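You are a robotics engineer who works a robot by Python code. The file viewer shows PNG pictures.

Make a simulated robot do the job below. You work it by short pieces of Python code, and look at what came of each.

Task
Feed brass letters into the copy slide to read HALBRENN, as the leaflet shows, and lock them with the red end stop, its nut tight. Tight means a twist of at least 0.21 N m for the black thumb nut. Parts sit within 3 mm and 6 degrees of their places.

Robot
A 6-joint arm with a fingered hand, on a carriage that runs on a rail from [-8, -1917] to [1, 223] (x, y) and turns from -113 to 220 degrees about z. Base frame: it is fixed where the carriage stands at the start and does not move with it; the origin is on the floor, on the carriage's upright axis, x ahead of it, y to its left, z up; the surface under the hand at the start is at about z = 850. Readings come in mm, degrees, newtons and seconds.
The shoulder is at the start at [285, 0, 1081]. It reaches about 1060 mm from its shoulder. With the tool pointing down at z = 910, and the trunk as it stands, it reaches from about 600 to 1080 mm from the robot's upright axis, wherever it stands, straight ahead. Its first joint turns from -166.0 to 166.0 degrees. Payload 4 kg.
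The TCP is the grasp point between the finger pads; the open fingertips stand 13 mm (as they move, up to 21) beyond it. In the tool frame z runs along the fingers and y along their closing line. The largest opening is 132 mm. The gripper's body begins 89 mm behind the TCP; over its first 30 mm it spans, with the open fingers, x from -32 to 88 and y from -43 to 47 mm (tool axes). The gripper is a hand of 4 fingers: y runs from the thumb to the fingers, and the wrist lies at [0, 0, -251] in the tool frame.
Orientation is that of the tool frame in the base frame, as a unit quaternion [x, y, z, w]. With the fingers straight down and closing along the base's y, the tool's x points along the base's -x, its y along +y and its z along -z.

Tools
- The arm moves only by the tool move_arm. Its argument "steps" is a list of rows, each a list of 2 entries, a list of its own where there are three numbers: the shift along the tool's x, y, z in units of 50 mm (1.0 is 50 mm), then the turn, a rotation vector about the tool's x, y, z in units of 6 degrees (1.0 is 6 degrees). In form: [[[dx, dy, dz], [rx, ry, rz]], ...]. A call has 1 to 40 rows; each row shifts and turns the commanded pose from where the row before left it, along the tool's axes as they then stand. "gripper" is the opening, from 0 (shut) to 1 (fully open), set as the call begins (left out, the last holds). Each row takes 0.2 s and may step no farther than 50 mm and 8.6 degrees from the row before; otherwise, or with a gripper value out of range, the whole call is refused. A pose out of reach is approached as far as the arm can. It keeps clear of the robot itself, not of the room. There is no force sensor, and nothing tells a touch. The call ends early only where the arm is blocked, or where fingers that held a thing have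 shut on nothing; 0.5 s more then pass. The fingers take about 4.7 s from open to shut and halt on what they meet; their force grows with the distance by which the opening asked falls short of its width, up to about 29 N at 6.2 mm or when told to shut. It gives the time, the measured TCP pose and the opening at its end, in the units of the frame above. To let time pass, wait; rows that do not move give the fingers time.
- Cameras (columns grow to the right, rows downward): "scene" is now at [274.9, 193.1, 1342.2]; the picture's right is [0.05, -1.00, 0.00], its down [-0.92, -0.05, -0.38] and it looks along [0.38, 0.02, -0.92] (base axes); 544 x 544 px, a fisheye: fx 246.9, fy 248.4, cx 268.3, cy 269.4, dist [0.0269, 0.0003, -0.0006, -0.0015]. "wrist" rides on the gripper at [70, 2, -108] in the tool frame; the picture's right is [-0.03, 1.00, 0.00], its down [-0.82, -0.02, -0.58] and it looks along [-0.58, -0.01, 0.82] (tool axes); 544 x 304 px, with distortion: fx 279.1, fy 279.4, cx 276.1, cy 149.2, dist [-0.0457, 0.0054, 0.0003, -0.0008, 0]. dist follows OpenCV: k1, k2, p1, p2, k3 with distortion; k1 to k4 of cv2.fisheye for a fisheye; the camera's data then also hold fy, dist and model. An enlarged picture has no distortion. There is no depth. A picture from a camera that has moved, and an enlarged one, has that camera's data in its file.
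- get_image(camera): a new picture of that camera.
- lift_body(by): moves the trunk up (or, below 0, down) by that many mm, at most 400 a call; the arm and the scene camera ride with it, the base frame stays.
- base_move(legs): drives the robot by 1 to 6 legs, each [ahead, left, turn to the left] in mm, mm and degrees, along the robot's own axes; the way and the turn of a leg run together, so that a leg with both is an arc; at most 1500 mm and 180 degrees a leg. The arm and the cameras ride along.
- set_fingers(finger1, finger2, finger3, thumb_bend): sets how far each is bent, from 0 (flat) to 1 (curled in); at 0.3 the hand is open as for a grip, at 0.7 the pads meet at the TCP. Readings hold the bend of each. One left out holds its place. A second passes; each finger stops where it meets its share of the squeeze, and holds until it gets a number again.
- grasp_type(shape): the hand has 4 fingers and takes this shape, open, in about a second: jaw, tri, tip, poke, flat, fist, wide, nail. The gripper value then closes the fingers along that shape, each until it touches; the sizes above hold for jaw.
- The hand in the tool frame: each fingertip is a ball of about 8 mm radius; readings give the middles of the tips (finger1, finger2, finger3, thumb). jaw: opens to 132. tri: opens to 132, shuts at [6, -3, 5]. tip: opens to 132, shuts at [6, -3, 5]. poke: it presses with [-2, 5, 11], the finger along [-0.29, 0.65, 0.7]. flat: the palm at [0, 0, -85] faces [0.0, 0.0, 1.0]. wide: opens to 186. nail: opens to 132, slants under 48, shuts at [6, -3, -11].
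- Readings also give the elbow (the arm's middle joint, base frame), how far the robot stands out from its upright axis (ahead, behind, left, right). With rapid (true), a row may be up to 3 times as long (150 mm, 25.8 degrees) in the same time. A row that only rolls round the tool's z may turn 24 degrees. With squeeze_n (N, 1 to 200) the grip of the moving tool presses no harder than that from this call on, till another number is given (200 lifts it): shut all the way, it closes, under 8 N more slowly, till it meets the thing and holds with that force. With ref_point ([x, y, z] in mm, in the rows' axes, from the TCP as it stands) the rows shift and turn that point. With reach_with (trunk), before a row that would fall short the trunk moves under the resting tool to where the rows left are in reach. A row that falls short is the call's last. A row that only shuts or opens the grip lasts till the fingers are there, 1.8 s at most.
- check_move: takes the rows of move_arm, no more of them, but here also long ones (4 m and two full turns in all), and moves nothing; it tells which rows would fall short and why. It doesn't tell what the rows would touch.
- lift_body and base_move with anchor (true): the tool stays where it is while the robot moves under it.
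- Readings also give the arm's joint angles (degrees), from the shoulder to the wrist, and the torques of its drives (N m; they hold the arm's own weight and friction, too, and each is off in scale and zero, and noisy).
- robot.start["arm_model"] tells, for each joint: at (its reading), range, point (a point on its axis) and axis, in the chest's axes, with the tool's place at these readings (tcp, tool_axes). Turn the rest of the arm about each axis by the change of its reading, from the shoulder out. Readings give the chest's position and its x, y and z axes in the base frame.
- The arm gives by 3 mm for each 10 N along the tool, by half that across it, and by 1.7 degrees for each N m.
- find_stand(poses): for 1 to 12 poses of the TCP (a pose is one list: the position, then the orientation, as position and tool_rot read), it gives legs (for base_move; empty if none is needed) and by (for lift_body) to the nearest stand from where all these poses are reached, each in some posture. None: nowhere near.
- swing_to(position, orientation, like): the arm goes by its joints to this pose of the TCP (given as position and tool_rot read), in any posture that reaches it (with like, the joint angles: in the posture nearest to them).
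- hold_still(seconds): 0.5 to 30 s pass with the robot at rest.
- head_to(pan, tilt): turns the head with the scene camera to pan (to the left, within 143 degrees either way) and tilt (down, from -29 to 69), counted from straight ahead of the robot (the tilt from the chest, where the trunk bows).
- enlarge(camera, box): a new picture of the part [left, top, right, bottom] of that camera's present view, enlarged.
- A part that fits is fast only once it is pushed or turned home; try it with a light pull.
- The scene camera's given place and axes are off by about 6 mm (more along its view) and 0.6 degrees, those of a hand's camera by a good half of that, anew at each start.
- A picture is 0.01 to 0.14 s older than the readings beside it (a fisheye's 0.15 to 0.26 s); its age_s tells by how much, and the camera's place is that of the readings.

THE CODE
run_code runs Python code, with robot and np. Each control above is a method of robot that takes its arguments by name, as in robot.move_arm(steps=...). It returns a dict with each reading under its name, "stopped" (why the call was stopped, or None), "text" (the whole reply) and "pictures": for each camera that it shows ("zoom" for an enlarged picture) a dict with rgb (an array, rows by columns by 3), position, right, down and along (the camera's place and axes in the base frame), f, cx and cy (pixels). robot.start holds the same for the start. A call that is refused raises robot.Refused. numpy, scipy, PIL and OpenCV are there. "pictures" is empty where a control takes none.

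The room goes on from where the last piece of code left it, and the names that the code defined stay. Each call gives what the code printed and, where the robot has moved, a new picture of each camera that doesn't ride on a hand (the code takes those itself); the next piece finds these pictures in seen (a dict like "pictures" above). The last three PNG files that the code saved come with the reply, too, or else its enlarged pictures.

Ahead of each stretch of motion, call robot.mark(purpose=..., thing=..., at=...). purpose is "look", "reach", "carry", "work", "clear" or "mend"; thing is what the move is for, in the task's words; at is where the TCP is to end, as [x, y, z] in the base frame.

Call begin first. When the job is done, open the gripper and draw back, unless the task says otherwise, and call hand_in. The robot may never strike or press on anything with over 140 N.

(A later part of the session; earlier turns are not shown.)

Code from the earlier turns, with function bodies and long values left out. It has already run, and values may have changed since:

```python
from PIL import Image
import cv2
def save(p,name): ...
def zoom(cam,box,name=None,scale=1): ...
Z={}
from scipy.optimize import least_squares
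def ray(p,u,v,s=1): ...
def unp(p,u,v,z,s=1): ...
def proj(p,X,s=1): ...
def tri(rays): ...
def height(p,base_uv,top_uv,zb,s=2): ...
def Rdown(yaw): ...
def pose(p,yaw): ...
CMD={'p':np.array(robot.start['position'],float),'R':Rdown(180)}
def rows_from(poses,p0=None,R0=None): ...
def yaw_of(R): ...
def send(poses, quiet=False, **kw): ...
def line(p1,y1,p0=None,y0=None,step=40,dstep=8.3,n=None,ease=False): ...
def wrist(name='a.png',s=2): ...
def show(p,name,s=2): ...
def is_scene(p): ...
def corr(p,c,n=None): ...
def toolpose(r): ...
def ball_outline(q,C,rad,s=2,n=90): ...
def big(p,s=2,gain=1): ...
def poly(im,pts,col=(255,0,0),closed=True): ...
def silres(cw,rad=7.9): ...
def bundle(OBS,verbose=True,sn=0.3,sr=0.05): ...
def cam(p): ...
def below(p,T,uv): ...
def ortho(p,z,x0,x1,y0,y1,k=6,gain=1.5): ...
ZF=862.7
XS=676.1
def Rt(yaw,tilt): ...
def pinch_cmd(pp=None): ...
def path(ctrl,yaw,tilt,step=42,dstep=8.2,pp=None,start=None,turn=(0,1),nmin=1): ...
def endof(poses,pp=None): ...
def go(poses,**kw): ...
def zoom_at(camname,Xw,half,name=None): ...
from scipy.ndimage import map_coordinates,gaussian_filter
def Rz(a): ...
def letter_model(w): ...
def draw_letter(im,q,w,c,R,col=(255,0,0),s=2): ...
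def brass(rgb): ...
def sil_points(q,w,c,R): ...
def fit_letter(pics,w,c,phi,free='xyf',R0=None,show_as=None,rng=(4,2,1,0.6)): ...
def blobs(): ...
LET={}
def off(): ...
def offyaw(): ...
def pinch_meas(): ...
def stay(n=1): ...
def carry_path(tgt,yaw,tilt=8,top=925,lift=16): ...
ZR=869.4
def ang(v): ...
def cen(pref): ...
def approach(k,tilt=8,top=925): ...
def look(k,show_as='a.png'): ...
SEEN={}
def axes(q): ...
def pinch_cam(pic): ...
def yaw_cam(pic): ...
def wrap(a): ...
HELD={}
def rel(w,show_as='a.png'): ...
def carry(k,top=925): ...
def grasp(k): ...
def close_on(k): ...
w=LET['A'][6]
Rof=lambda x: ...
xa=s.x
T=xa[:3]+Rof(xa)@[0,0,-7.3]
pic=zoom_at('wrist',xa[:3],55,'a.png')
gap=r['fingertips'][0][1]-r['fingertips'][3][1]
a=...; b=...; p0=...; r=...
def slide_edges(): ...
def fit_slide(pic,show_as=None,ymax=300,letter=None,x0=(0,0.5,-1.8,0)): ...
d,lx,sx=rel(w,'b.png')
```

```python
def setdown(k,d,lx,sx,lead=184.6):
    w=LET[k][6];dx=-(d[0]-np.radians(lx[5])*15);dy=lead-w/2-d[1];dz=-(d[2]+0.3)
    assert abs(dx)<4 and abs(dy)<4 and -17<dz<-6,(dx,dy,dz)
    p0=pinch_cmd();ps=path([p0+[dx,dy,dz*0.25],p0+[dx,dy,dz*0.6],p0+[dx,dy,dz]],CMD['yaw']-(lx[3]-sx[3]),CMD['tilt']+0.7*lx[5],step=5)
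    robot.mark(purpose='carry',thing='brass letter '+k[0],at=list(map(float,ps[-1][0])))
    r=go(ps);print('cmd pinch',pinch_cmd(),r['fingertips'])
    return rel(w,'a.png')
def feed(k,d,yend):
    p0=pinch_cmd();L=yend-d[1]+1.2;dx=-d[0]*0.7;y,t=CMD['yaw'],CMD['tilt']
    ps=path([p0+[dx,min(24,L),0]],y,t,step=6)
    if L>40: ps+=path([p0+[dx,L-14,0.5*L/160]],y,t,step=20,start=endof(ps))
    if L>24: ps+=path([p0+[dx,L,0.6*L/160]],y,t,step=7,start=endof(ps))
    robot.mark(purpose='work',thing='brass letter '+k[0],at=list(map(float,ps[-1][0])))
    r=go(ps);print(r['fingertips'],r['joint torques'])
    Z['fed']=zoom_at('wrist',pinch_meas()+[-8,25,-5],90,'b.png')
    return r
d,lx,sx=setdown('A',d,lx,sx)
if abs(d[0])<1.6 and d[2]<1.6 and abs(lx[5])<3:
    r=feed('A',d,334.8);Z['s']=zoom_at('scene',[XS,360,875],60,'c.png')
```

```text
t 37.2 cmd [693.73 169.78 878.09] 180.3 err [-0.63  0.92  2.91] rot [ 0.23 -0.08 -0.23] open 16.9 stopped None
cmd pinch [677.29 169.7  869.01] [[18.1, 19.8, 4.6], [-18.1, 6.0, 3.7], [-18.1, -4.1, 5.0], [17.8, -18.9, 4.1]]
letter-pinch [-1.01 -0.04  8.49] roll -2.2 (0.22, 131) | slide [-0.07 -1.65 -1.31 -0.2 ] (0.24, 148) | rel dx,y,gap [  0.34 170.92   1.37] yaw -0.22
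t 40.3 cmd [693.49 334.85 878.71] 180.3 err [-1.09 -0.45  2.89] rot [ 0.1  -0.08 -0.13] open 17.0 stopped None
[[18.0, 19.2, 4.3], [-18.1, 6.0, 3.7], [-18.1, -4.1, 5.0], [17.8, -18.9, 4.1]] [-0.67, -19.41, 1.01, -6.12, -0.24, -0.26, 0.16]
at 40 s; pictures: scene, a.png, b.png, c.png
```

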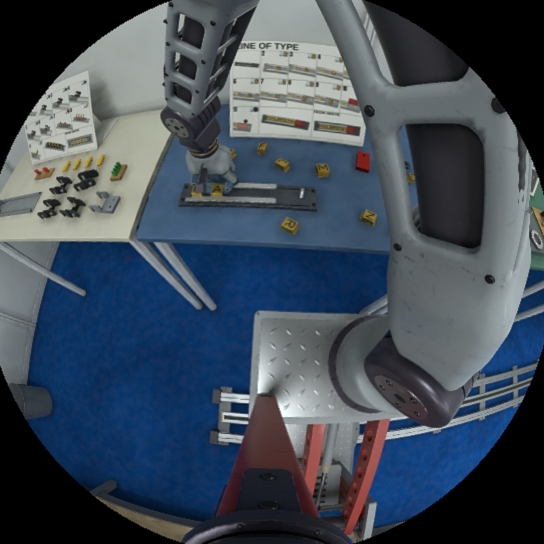

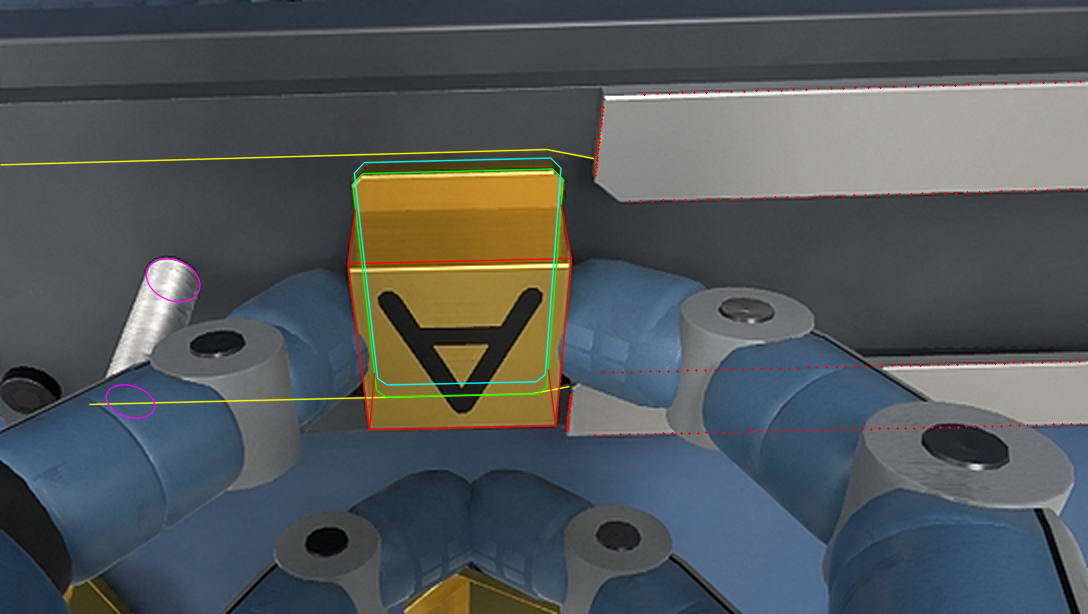

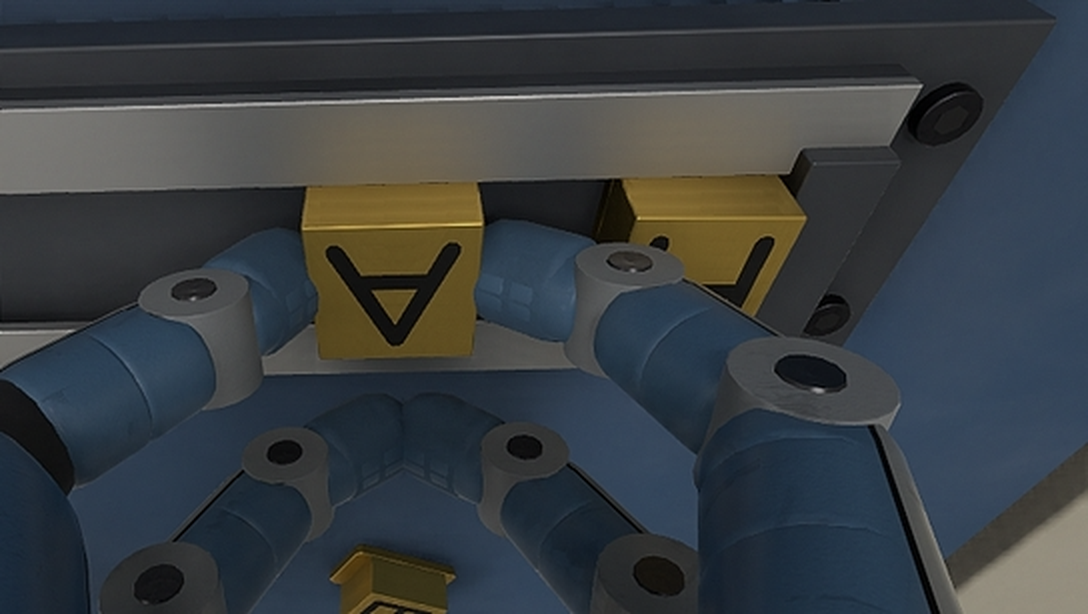

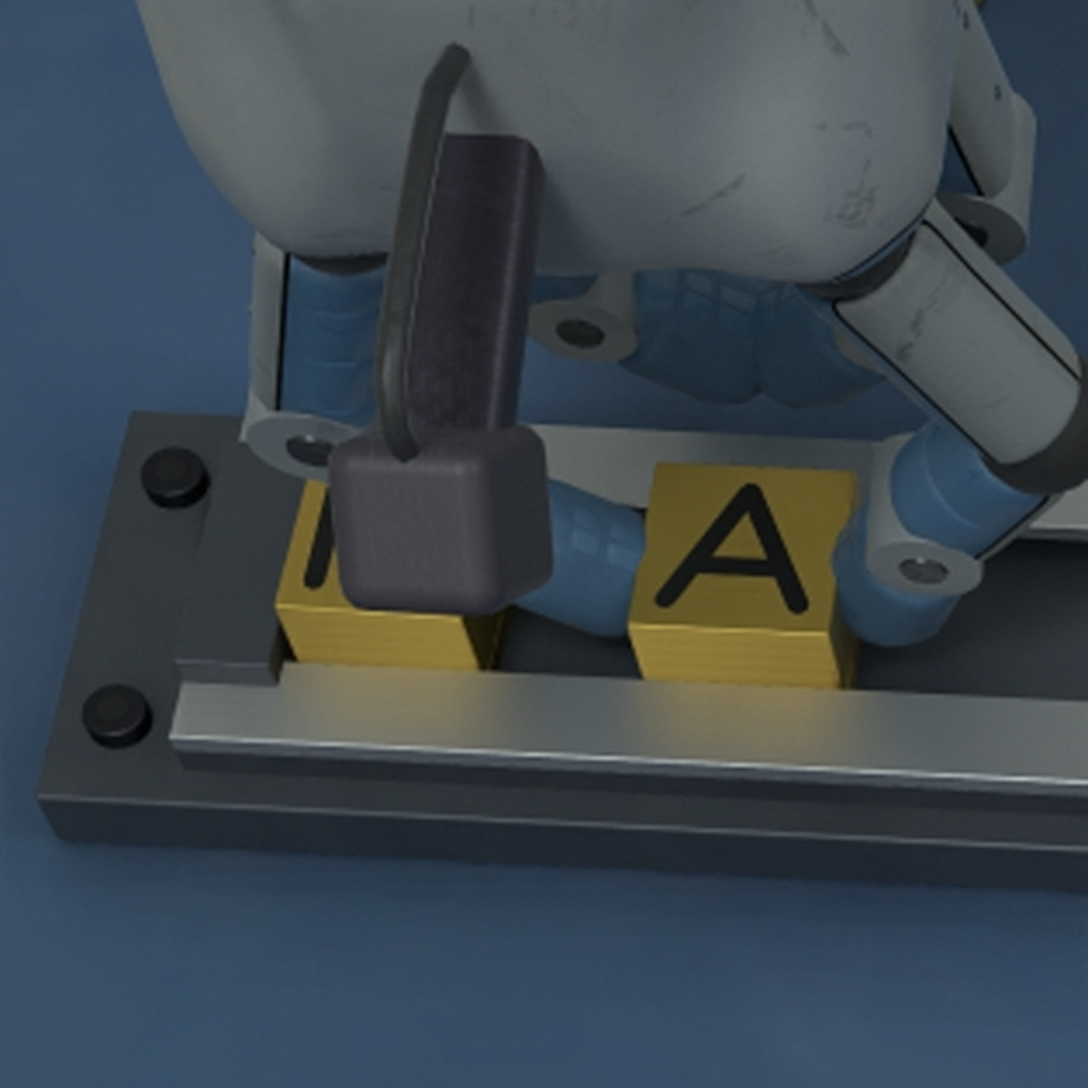

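```python
def release(k,back=1.5):
    robot.mark(purpose='clear',thing='brass letter '+k[0],at=list(map(float,CMD['p']+[0,0,24])))
    r=go(stay(),gripper=float((LET[k][6]+4)/132));print(r['fingertips'])
    return r
r=release('A');Z['rls']=zoom_at('wrist',pinch_meas()+[-8,25,-5],90,'b.png')
gap=r['fingertips'][0][1]-r['fingertips'][3][1]
if gap>LET['A'][6]+15: print(approach('L'))
```

```text
t 42.0 cmd [693.49 334.85 878.71] 180.3 err [-1.49 -1.45  2.59] rot [0.2  0.03 0.  ] open 35.8 stopped None
[[17.8, 24.4, 3.6], [-17.7, 24.0, 4.6], [-18.4, -24.2, 4.6], [19.8, -25.5, 4.2]]
t 46.1 cmd [777.33 162.41 891.47] 53.4 err [ 0.77 -0.41  0.73] rot [-0.05 -0.07  0.04] open 38.1 stopped None
[[17.7, 26.7, 4.9], [-17.6, 27.1, 4.7], [-18.2, -27.5, 5.0], [18.3, -26.6, 5.4]]
L seen [ 786.38  174.91  868.53 -126.64] [ 786.79  175.32  869.77 -126.66    0.      0.     22.52] 0.1 178 pinch [788.38 175.82 884.73]
True
at 46 s; pictures: scene, b.png, a.png
```

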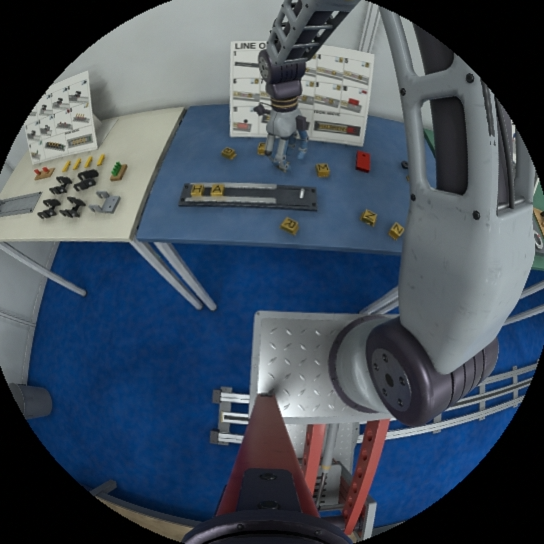

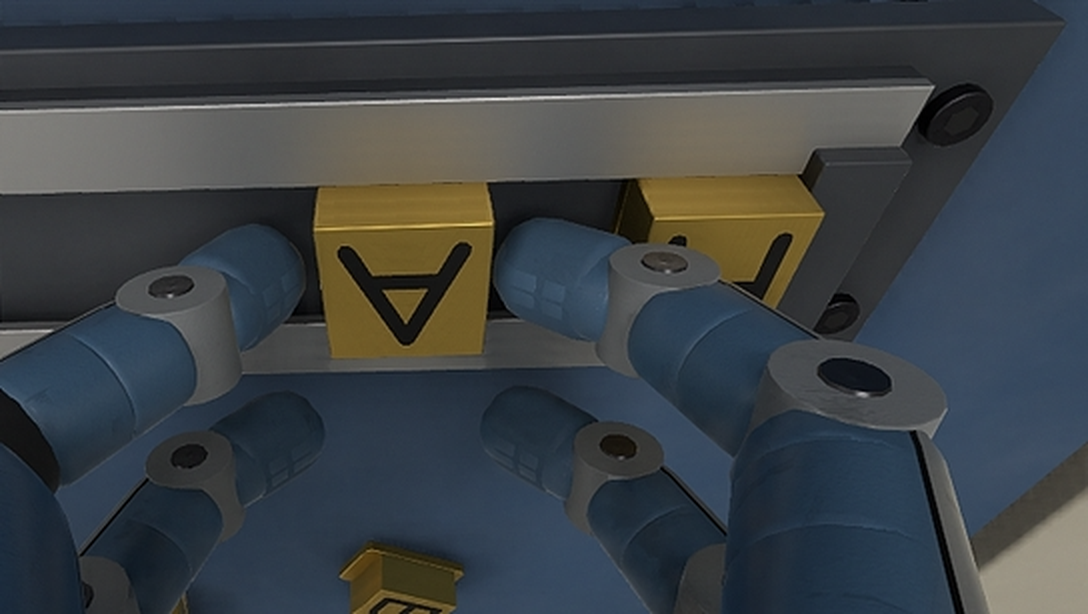

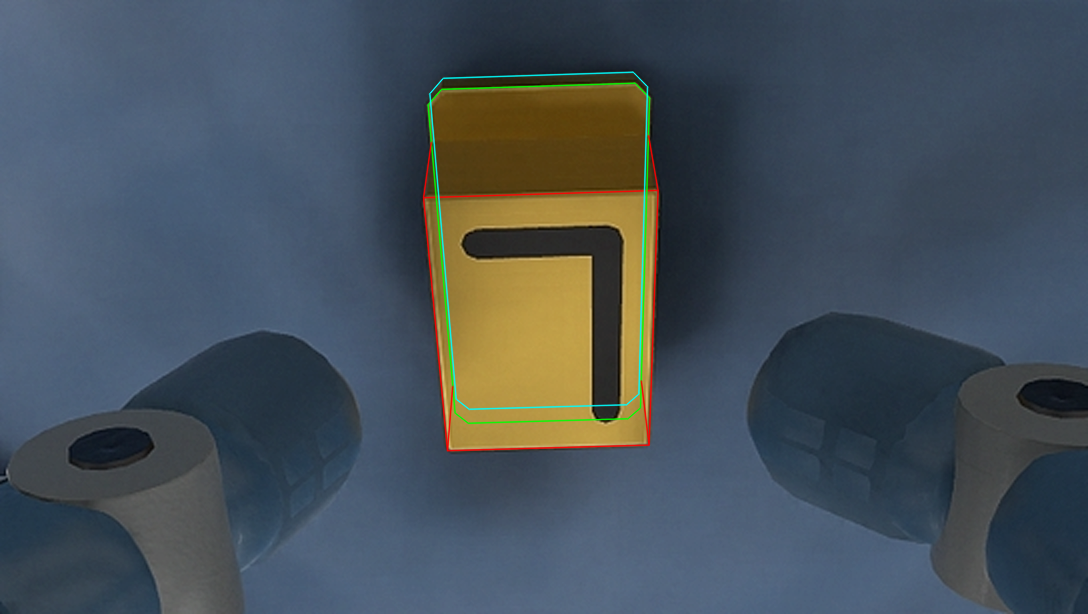

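```python
def grasp(k):
    x=SEEN[k][1];LET[k][6]=x[6];pic=Z['hov'+k]
    d=x[:3]-[0,0,7.6]-pinch_cam(pic);dy=wrap(x[3]+180-yaw_cam(pic));print('descend',d,round(dy,2))
    assert -28<d[2]<-14 and np.abs(d[:2]).max()<6
    p0=pinch_cmd();r=go(path([p0+[d[0],d[1],d[2]*0.3],p0+d],CMD['yaw']+dy,CMD['tilt'],step=12))
    pic=zoom_at('wrist',x[:3],55);pc=pinch_cam(pic)
    y,e,n=fit_letter([pic],x[6],pc+[0,0,7],x[3],'xyzf',show_as='a.png');print('letter-pinch',y[:3]-pc,e,n)
    if r['stopped'] or n<100 or np.abs(y[:2]-pc[:2]).max()>2.4 or not 5.7<y[2]-pc[2]<9: return False
    return close_on(k)
def close_on(k):
    x=SEEN[k][1]
    r=go(stay(),gripper=0,squeeze_n=18);print(r['fingertips'])
    pic=zoom_at('wrist',x[:3],55);pc=pinch_cam(pic)
    y,e,n=fit_letter([pic],x[6],pc+[0,0,7],x[3],'xyzf',show_as='a.png');print('held',y[:3]-pc,wrap(y[3]+180-yaw_cam(pic)),e,n)
    HELD.update(k=k,h=float(y[2]-pc[2]),d=Rz(180-CMD['yaw'])@(y[:3]-pc))
    gap=r['fingertips'][0][1]-r['fingertips'][3][1]
    return n>100 and 7<gap-x[6]<14.5 and not r['stopped']
def carry(k,top=925):
    w=LET[k][6];yc=184.2-w/2
    tgt=np.array([676.0,yc-0.8,869.3+(7.4-HELD['h'])+11])-[HELD['d'][0],HELD['d'][1],0]
    ps=carry_path(tgt,180,top=top)
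    c=robot.check_move(steps=rows_from([(x[0],x[2]) for x in ps]))['text']
    if not c.startswith('every'): print(c);return None
    robot.mark(purpose='carry',thing='brass letter '+k[0],at=list(map(float,ps[-1][0]-[0,0,11])))
    r=go(ps);print(r['fingertips'])
    return rel(w,'b.png')
if grasp('L'): d,lx,sx=carry('L')
```

```text
descend [  0.31   1.34 -20.54] -0.01
t 47.0 cmd [777.63 163.76 870.93] 53.3 err [ 0.17 -0.16  0.87] rot [-0.1  -0.22  0.06] open 38.1 stopped None
letter-pinch [ 0.65 -0.9   5.97] 0.15 175
t 49.8 cmd [777.63 163.76 870.93] 53.3 err [-0.33  0.94 -0.63] rot [-0.1  -0.22  0.06] open 13.7 stopped None
[[18.5, 16.2, 3.9], [-17.4, 7.2, 4.6], [-18.0, -3.0, 4.9], [19.3, -16.9, 4.2]]
held [-1.08  0.43  6.75] 0.19425617892161995 0.09 156
t 54.0 cmd [692.93 173.26 888.42] 180.0 err [0.47 0.74 3.58] rot [ 0.01 -0.02 -0.11] open 13.6 stopped None
[[18.5, 16.2, 3.9], [-17.4, 7.2, 4.6], [-18.0, -3.0, 4.9], [19.3, -16.9, 4.2]]
letter-pinch [ 0.24 -1.09  6.68] roll -0.4 (0.03, 110) | slide [ 0.57  0.78 -1.77 -0.22] (0.27, 162) | rel dx,y,gap [  0.3  173.21  10.96] yaw 0.19
at 54 s; pictures: scene, a.png, b.png
```

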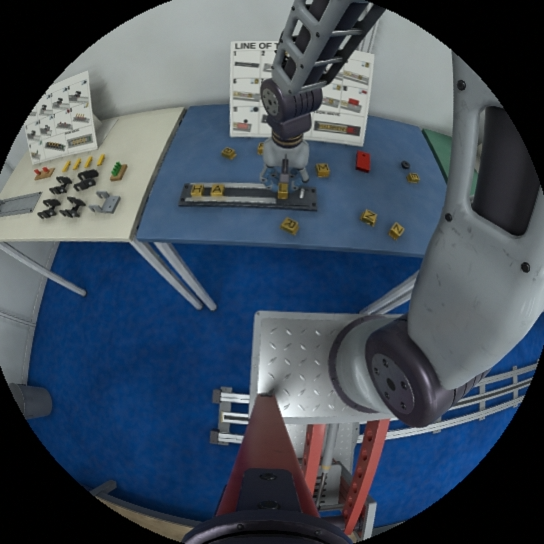

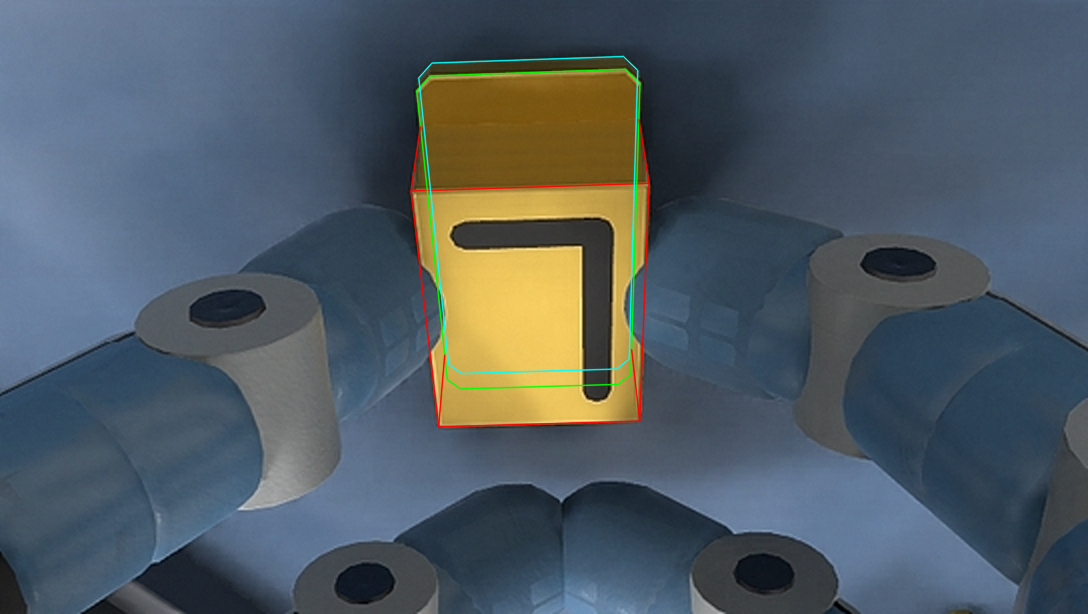

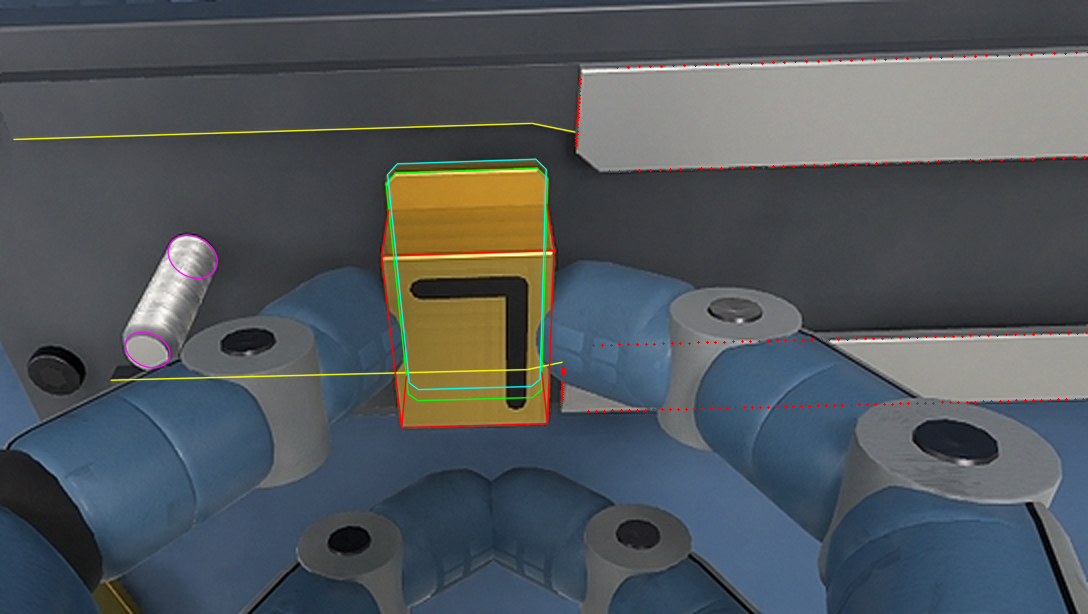

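```python
ORDER=['H','A','L','B','R','E','N1','N2'];LET['H'][6]=26.5
def face(k): return 399.5-sum(LET[j][6] for j in ORDER[:ORDER.index(k)])
def place(k,d,lx,sx):
    d,lx,sx=setdown(k,d,lx,sx)
    if not(abs(d[0])<1.6 and d[2]<1.6 and abs(lx[5])<3): return False
    w=LET[k][6];r=feed(k,d,face(k)-26.5-w/2)
    if r['stopped'] or abs(r['position'][1]-CMD['p'][1])>3: return False
    r=release(k);Z['rls']=zoom_at('wrist',pinch_meas()+[-8,25,-5],90,'b.png')
    return r['fingertips'][0][1]-r['fingertips'][3][1]>w+15
if place('L',d,lx,sx):
    print(approach('B'));Z['s']=zoom_at('scene',[XS,330,875],90,'c.png')
```

```text
t 54.9 cmd [692.55 173.33 877.08] 179.8 err [-0.45  0.47  4.92] rot [-0.09  0.15 -0.16] open 13.6 stopped None
cmd pinch [675.29 173.39 869.69] [[18.5, 16.2, 3.9], [-17.4, 7.2, 4.6], [-18.0, -3.0, 4.9], [19.3, -16.9, 4.2]]
letter-pinch [ 0.22 -1.03  7.32] roll -0.3 (0.2, 113) | slide [ 1.15  1.11 -1.57 -0.28] (0.23, 131) | rel dx,y,gap [ -0.31 173.4    1.57] yaw 0.16
t 57.6 cmd [692.77 307.92 877.58] 179.8 err [-1.17  0.98  4.02] rot [-0.1   0.27 -0.05] open 13.9 stopped None
[[17.9, 15.6, 4.2], [-17.4, 7.2, 4.6], [-18.0, -3.0, 4.9], [17.6, -17.1, 4.0]] [-1.26, -17.97, 1.09, -5.86, 0.17, -0.19, 0.12]
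t 59.1 cmd [692.77 307.92 877.58] 179.8 err [-0.47 -0.82  1.32] rot [ 0.02  0.27 -0.04] open 30.1 stopped None
[[18.4, 20.3, 3.7], [-17.9, 20.6, 5.2], [-18.5, -20.5, 4.8], [17.9, -23.8, 4.3]]
t 61.4 cmd [838.56 346.   891.47] 240.1 err [-1.26  1.    2.03] rot [ 0.39 -0.    0.22] open 39.6 stopped None
[[18.5, 26.6, 5.1], [-17.8, 27.9, 5.5], [-18.1, -28.2, 5.5], [18.3, -27.2, 4.8]]
B seen [829.05 332.94 868.53  60.12] [828.71 332.4  869.99  60.1    0.     0.    24.56] 0.07 185 pinch [828.78 332.08 885.93]
True
at 61 s; pictures: scene, b.png, a.png, c.png
```

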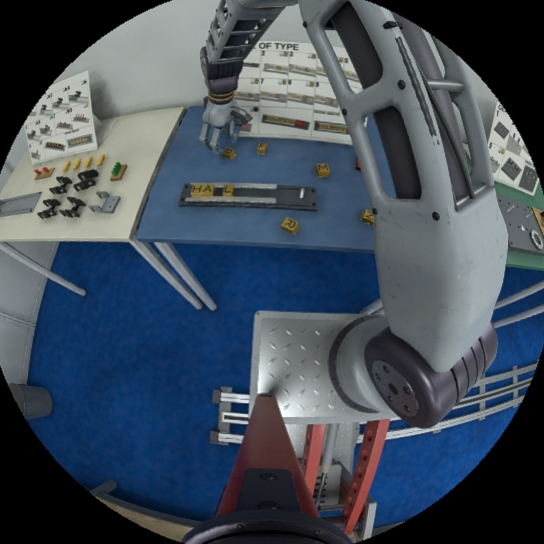

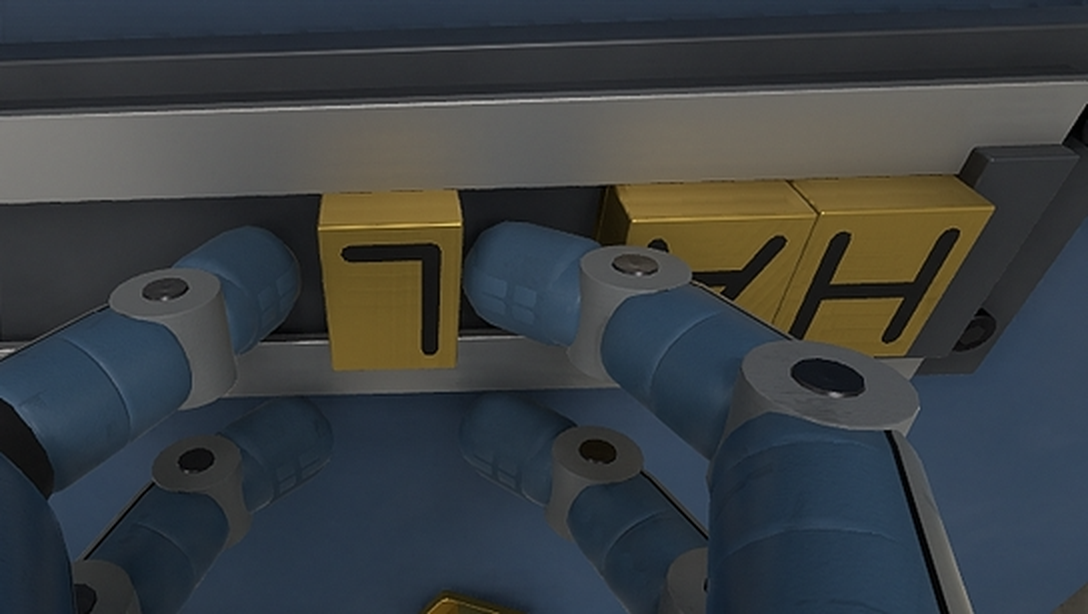

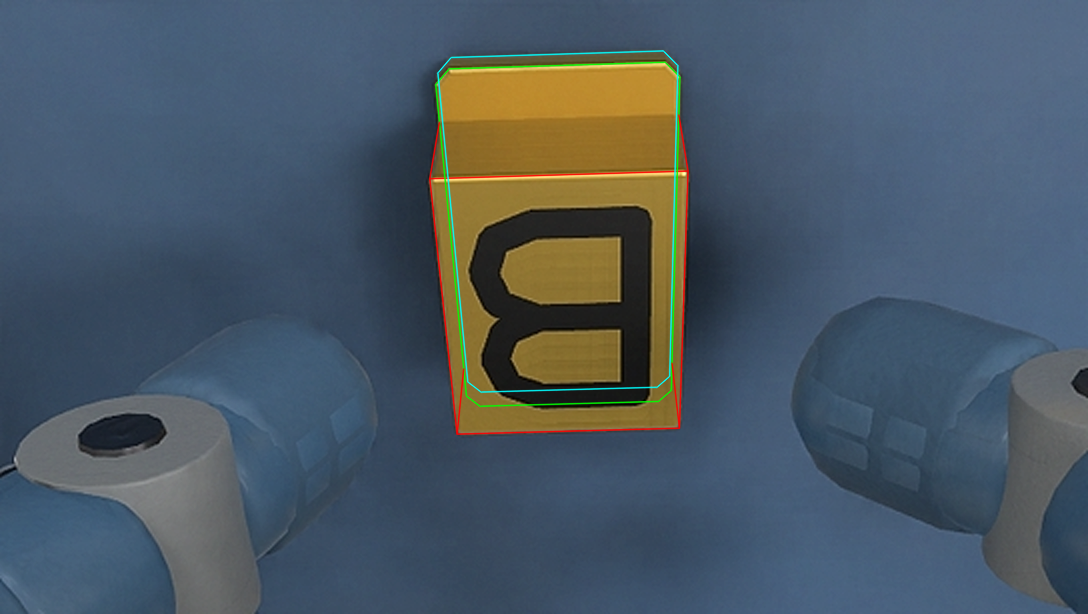

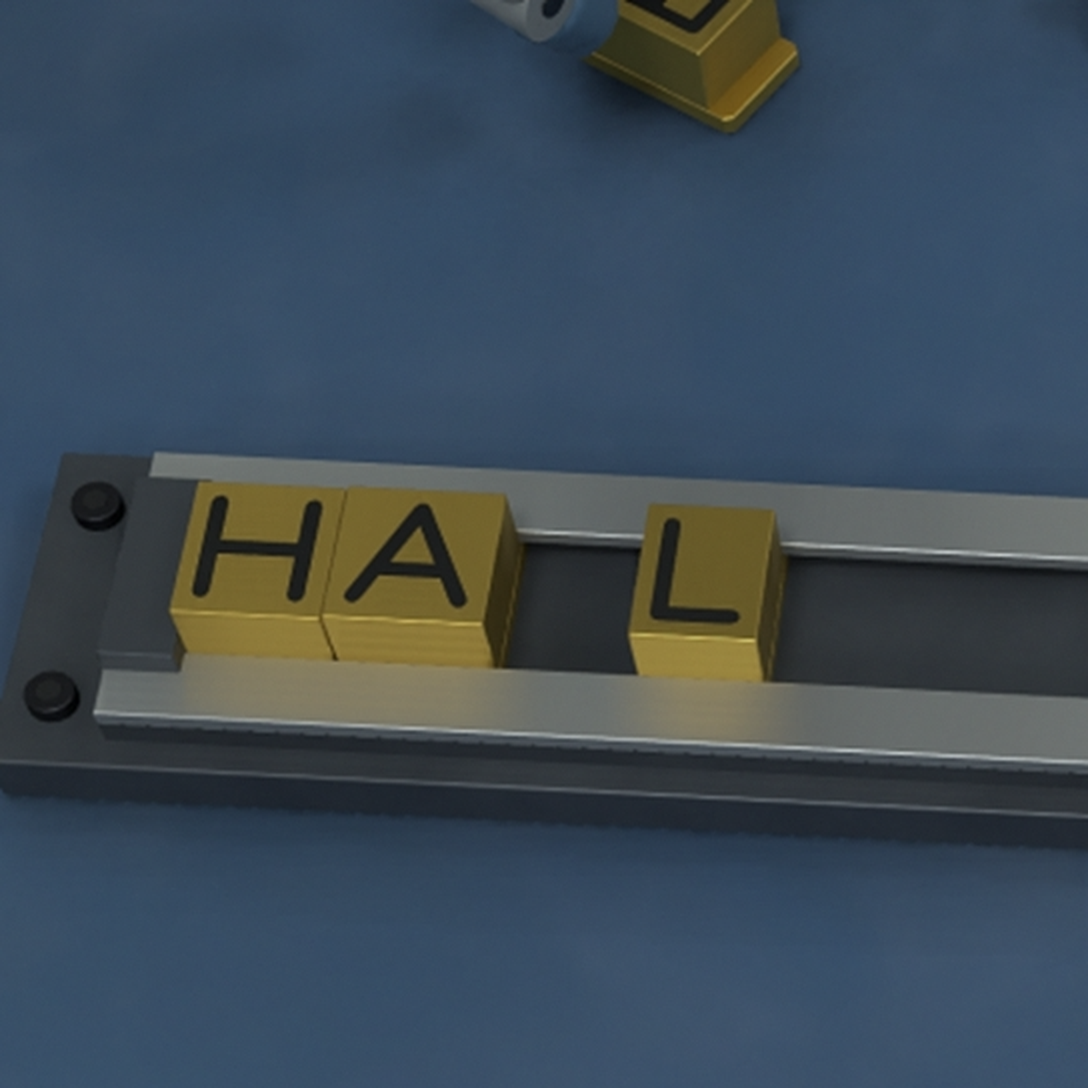

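```python
def feed(k,d,yend):
    p0=pinch_cmd();L=yend-d[1]+1.0;dx=-d[0]*0.7;y,t=CMD['yaw'],CMD['tilt']
    ps=path([p0+[dx,min(24,L),0]],y,t,step=6)
    if L>40: ps+=path([p0+[dx,L-14,1.2*min(1,L/100)]],y,t,step=20,start=endof(ps))
    if L>24: ps+=path([p0+[dx,L,1.3*min(1,L/100)]],y,t,step=7,start=endof(ps))
    robot.mark(purpose='work',thing='brass letter '+k[0],at=list(map(float,ps[-1][0])))
    r=go(ps);print(r['fingertips'],r['joint torques'])
    Z['fed']=zoom_at('wrist',pinch_meas()+[-8,25,-5],90,'b.png')
    return r
def okhover(d,lx,sx): return abs(d[0])<3.5 and 7<d[2]<15 and abs(lx[5])<3 and abs(lx[3]-sx[3])<2 and np.abs(lx[:3]-pinch_cam('rel')-HELD['d']).max()<1.5
def place(k,d,lx,sx):
    d,lx,sx=setdown(k,d,lx,sx)
    if not(abs(d[0])<1.6 and d[2]<1.9 and abs(lx[5])<3): return False
    w=LET[k][6];r=feed(k,d,face(k)-26.5-w/2)
    if r['stopped'] or abs(r['position'][1]-CMD['p'][1])>3: return False
    r=release(k);Z['rls']=zoom_at('wrist',pinch_meas()+[-8,25,-5],90,'b.png')
    return r['fingertips'][0][1]-r['fingertips'][3][1]>w+15
YMAX=285
if grasp('B'):
    d,lx,sx=carry('B')
    if okhover(d,lx,sx) and place('B',d,lx,sx):
        print(approach('R'));Z['s']=zoom_at('scene',[XS,320,875],95,'c.png')
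```

```text
descend [  1.67  -1.26 -22.62] -0.09
t 62.2 cmd [840.26 344.73 868.85] 240.0 err [-0.66  1.67  1.65] rot [ 0.29 -0.05  0.24] open 39.6 stopped None
letter-pinch [0.49 0.51 7.45] 0.12 179
t 64.7 cmd [840.26 344.73 868.85] 240.0 err [-0.66  1.77  1.25] rot [ 0.15 -0.    0.04] open 13.0 stopped None
[[18.1, 17.6, 4.0], [-17.9, 5.1, 3.9], [-18.1, -5.3, 4.5], [18.0, -17.5, 4.6]]
held [-0.1   0.77  7.85] -0.1376478137058541 0.09 171
t 67.6 cmd [692.61 170.65 887.32] 180.0 err [-2.21  0.55  1.48] rot [ 0.13  0.32 -0.22] open 12.9 stopped None
[[18.1, 17.6, 4.0], [-17.9, 5.1, 3.9], [-18.1, -5.3, 4.5], [18.0, -17.5, 4.6]]
letter-pinch [0.57 0.34 7.56] roll -0.3 (0.2, 126) | slide [ 1.04  0.67 -1.78 -0.15] (0.29, 157) | rel dx,y,gap [ -1.46 172.25   9.24] yaw -0.24
t 68.4 cmd [694.02 170.79 877.72] 180.2 err [-0.62  1.31  3.08] rot [0.32 0.1  0.13] open 13.1 stopped None
cmd pinch [676.77 170.72 870.32] [[18.1, 17.6, 4.0], [-17.9, 5.1, 3.9], [-18.1, -5.3, 4.5], [18.0, -17.5, 4.6]]
letter-pinch [0.19 0.5  8.13] roll -2.0 (0.21, 128) | slide [ 2.03  1.25 -0.56 -0.31] (0.21, 124) | rel dx,y,gap [ -0.15 172.49   1.54] yaw 0.36
t 70.8 cmd [694.13 282.55 879.02] 180.2 err [ 0.37 -0.15  1.18] rot [0.21 0.09 0.12] open 13.1 stopped None
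[[18.1, 17.6, 4.0], [-17.9, 5.1, 3.9], [-18.1, -5.3, 4.5], [19.0, -16.9, 5.6]] [1.0, -21.1, 1.18, -7.49, -0.25, -0.41, 0.08]
t 72.3 cmd [694.13 282.55 879.02] 180.2 err [-0.13  0.15  2.08] rot [0.21 0.21 0.  ] open 31.2 stopped None
[[17.5, 25.2, 3.9], [-18.6, 21.9, 4.3], [-17.7, -21.3, 4.7], [19.3, -23.4, 5.4]]
t 76.0 cmd [580.62 138.73 891.47] 63.0 err [-1.52  0.77  3.23] rot [ 0.03 -0.2  -0.31] open 40.1 stopped None
[[17.7, 27.7, 5.4], [-18.7, 27.8, 4.6], [-17.5, -28.3, 4.3], [19.1, -28.4, 4.9]]
R seen [ 587.44  152.47  868.5  -117.06] [ 587.61  152.8   869.3  -117.06    0.      0.     25.48] 0.12 187 pinch [587.03 154.81 887.26]
True
at 76 s; pictures: scene, b.png, a.png, c.png
```

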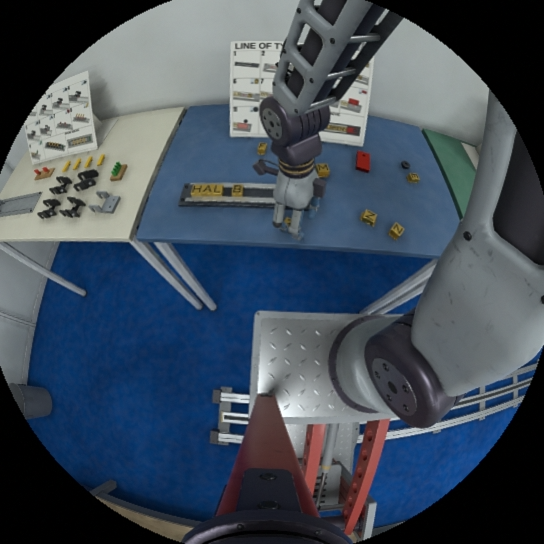

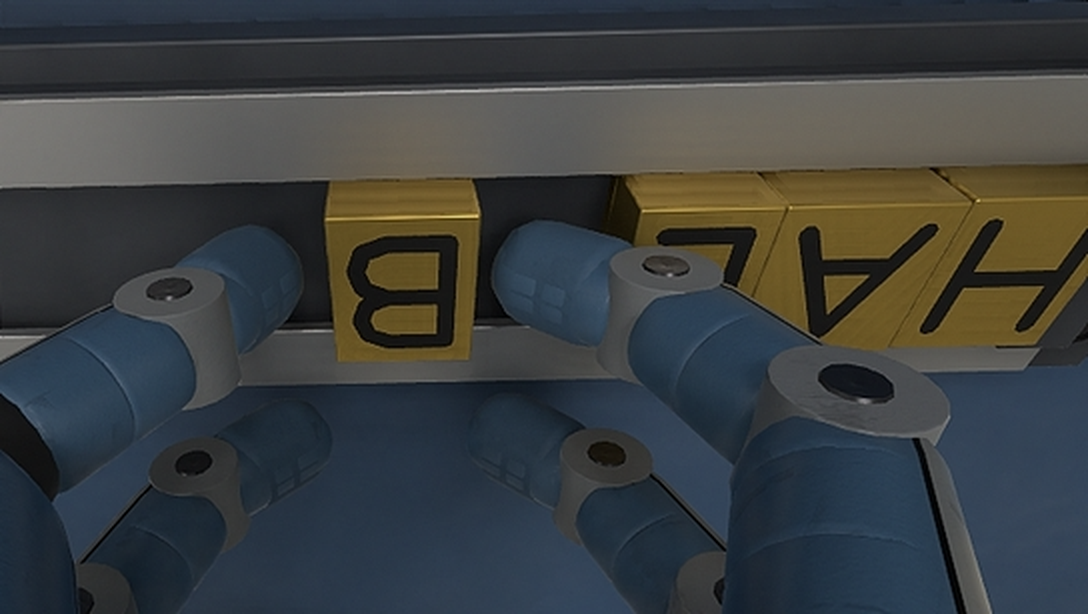

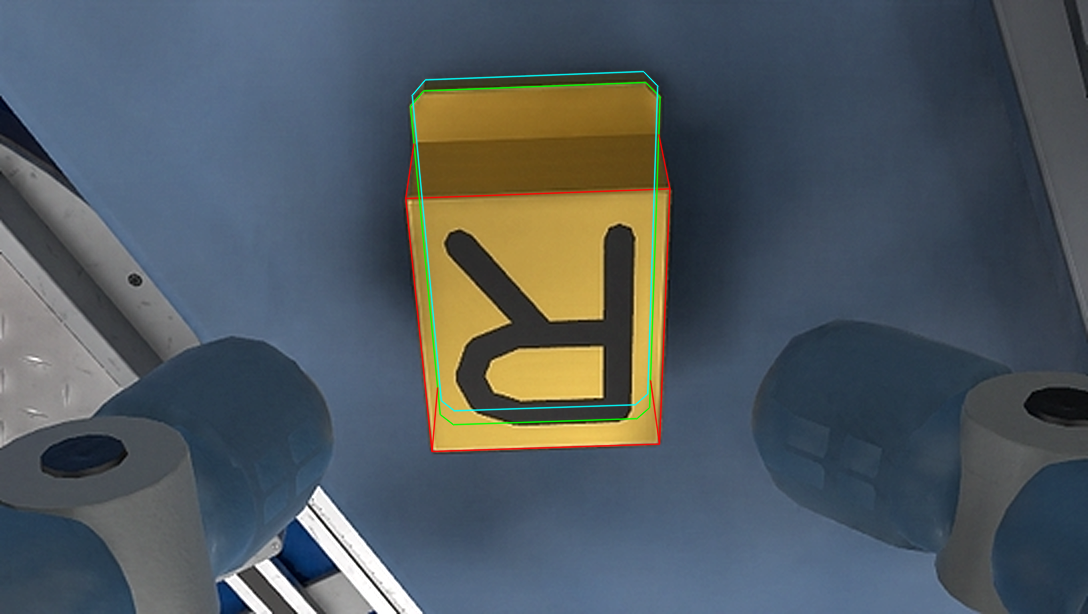

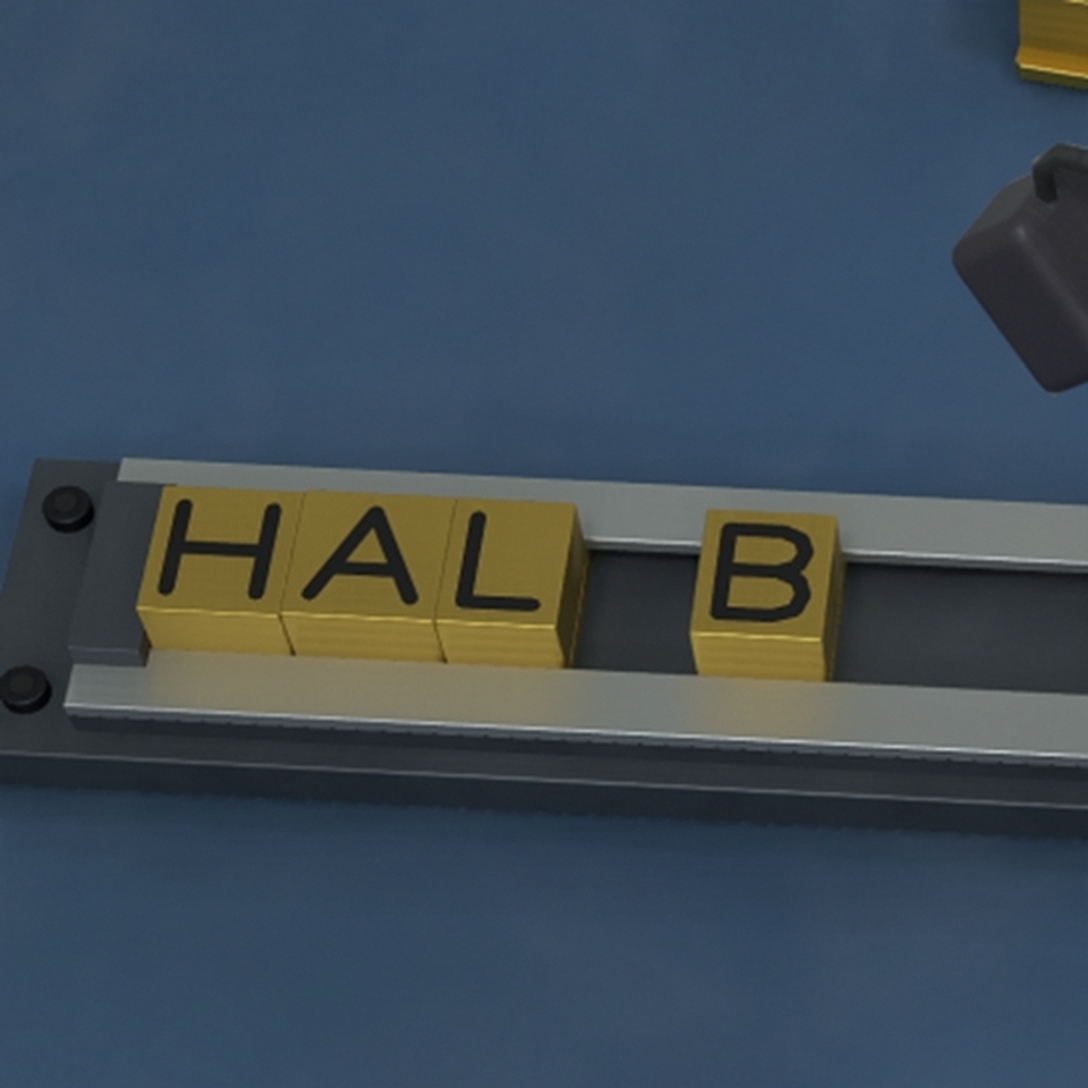

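```python
print(unp(cam('right'),638,350,872,2))
Z['sE']=zoom_at('scene',[825,-222,862],70,'a.png');Z['sRed']=zoom_at('scene',[835,-85,862],70,'b.png')
LET['E'],e,n=fit_letter(['sE'],23.8,LET['E'][:3],LET['E'][3],'xyfw');print(LET['E'],e,n)
show(Z['wRed0'],'c.png');print(blobs())
```

```text
[ 849.72 -209.2   872.  ]
[ 801.22 -225.86  869.8   -80.67    0.      0.     24.4 ] 0.21 134
[[ 850.28  234.39   66.  ]
 [ 774.84   63.86  130.  ]
 [ 800.14 -227.24   67.  ]
 [ 684.4   362.28  362.  ]
 [ 684.12  285.02  127.  ]
 [ 630.12  -45.88  139.  ]
 [ 596.89 -116.58  125.  ]]
at 76 s; pictures: a.png, b.png, c.png
```

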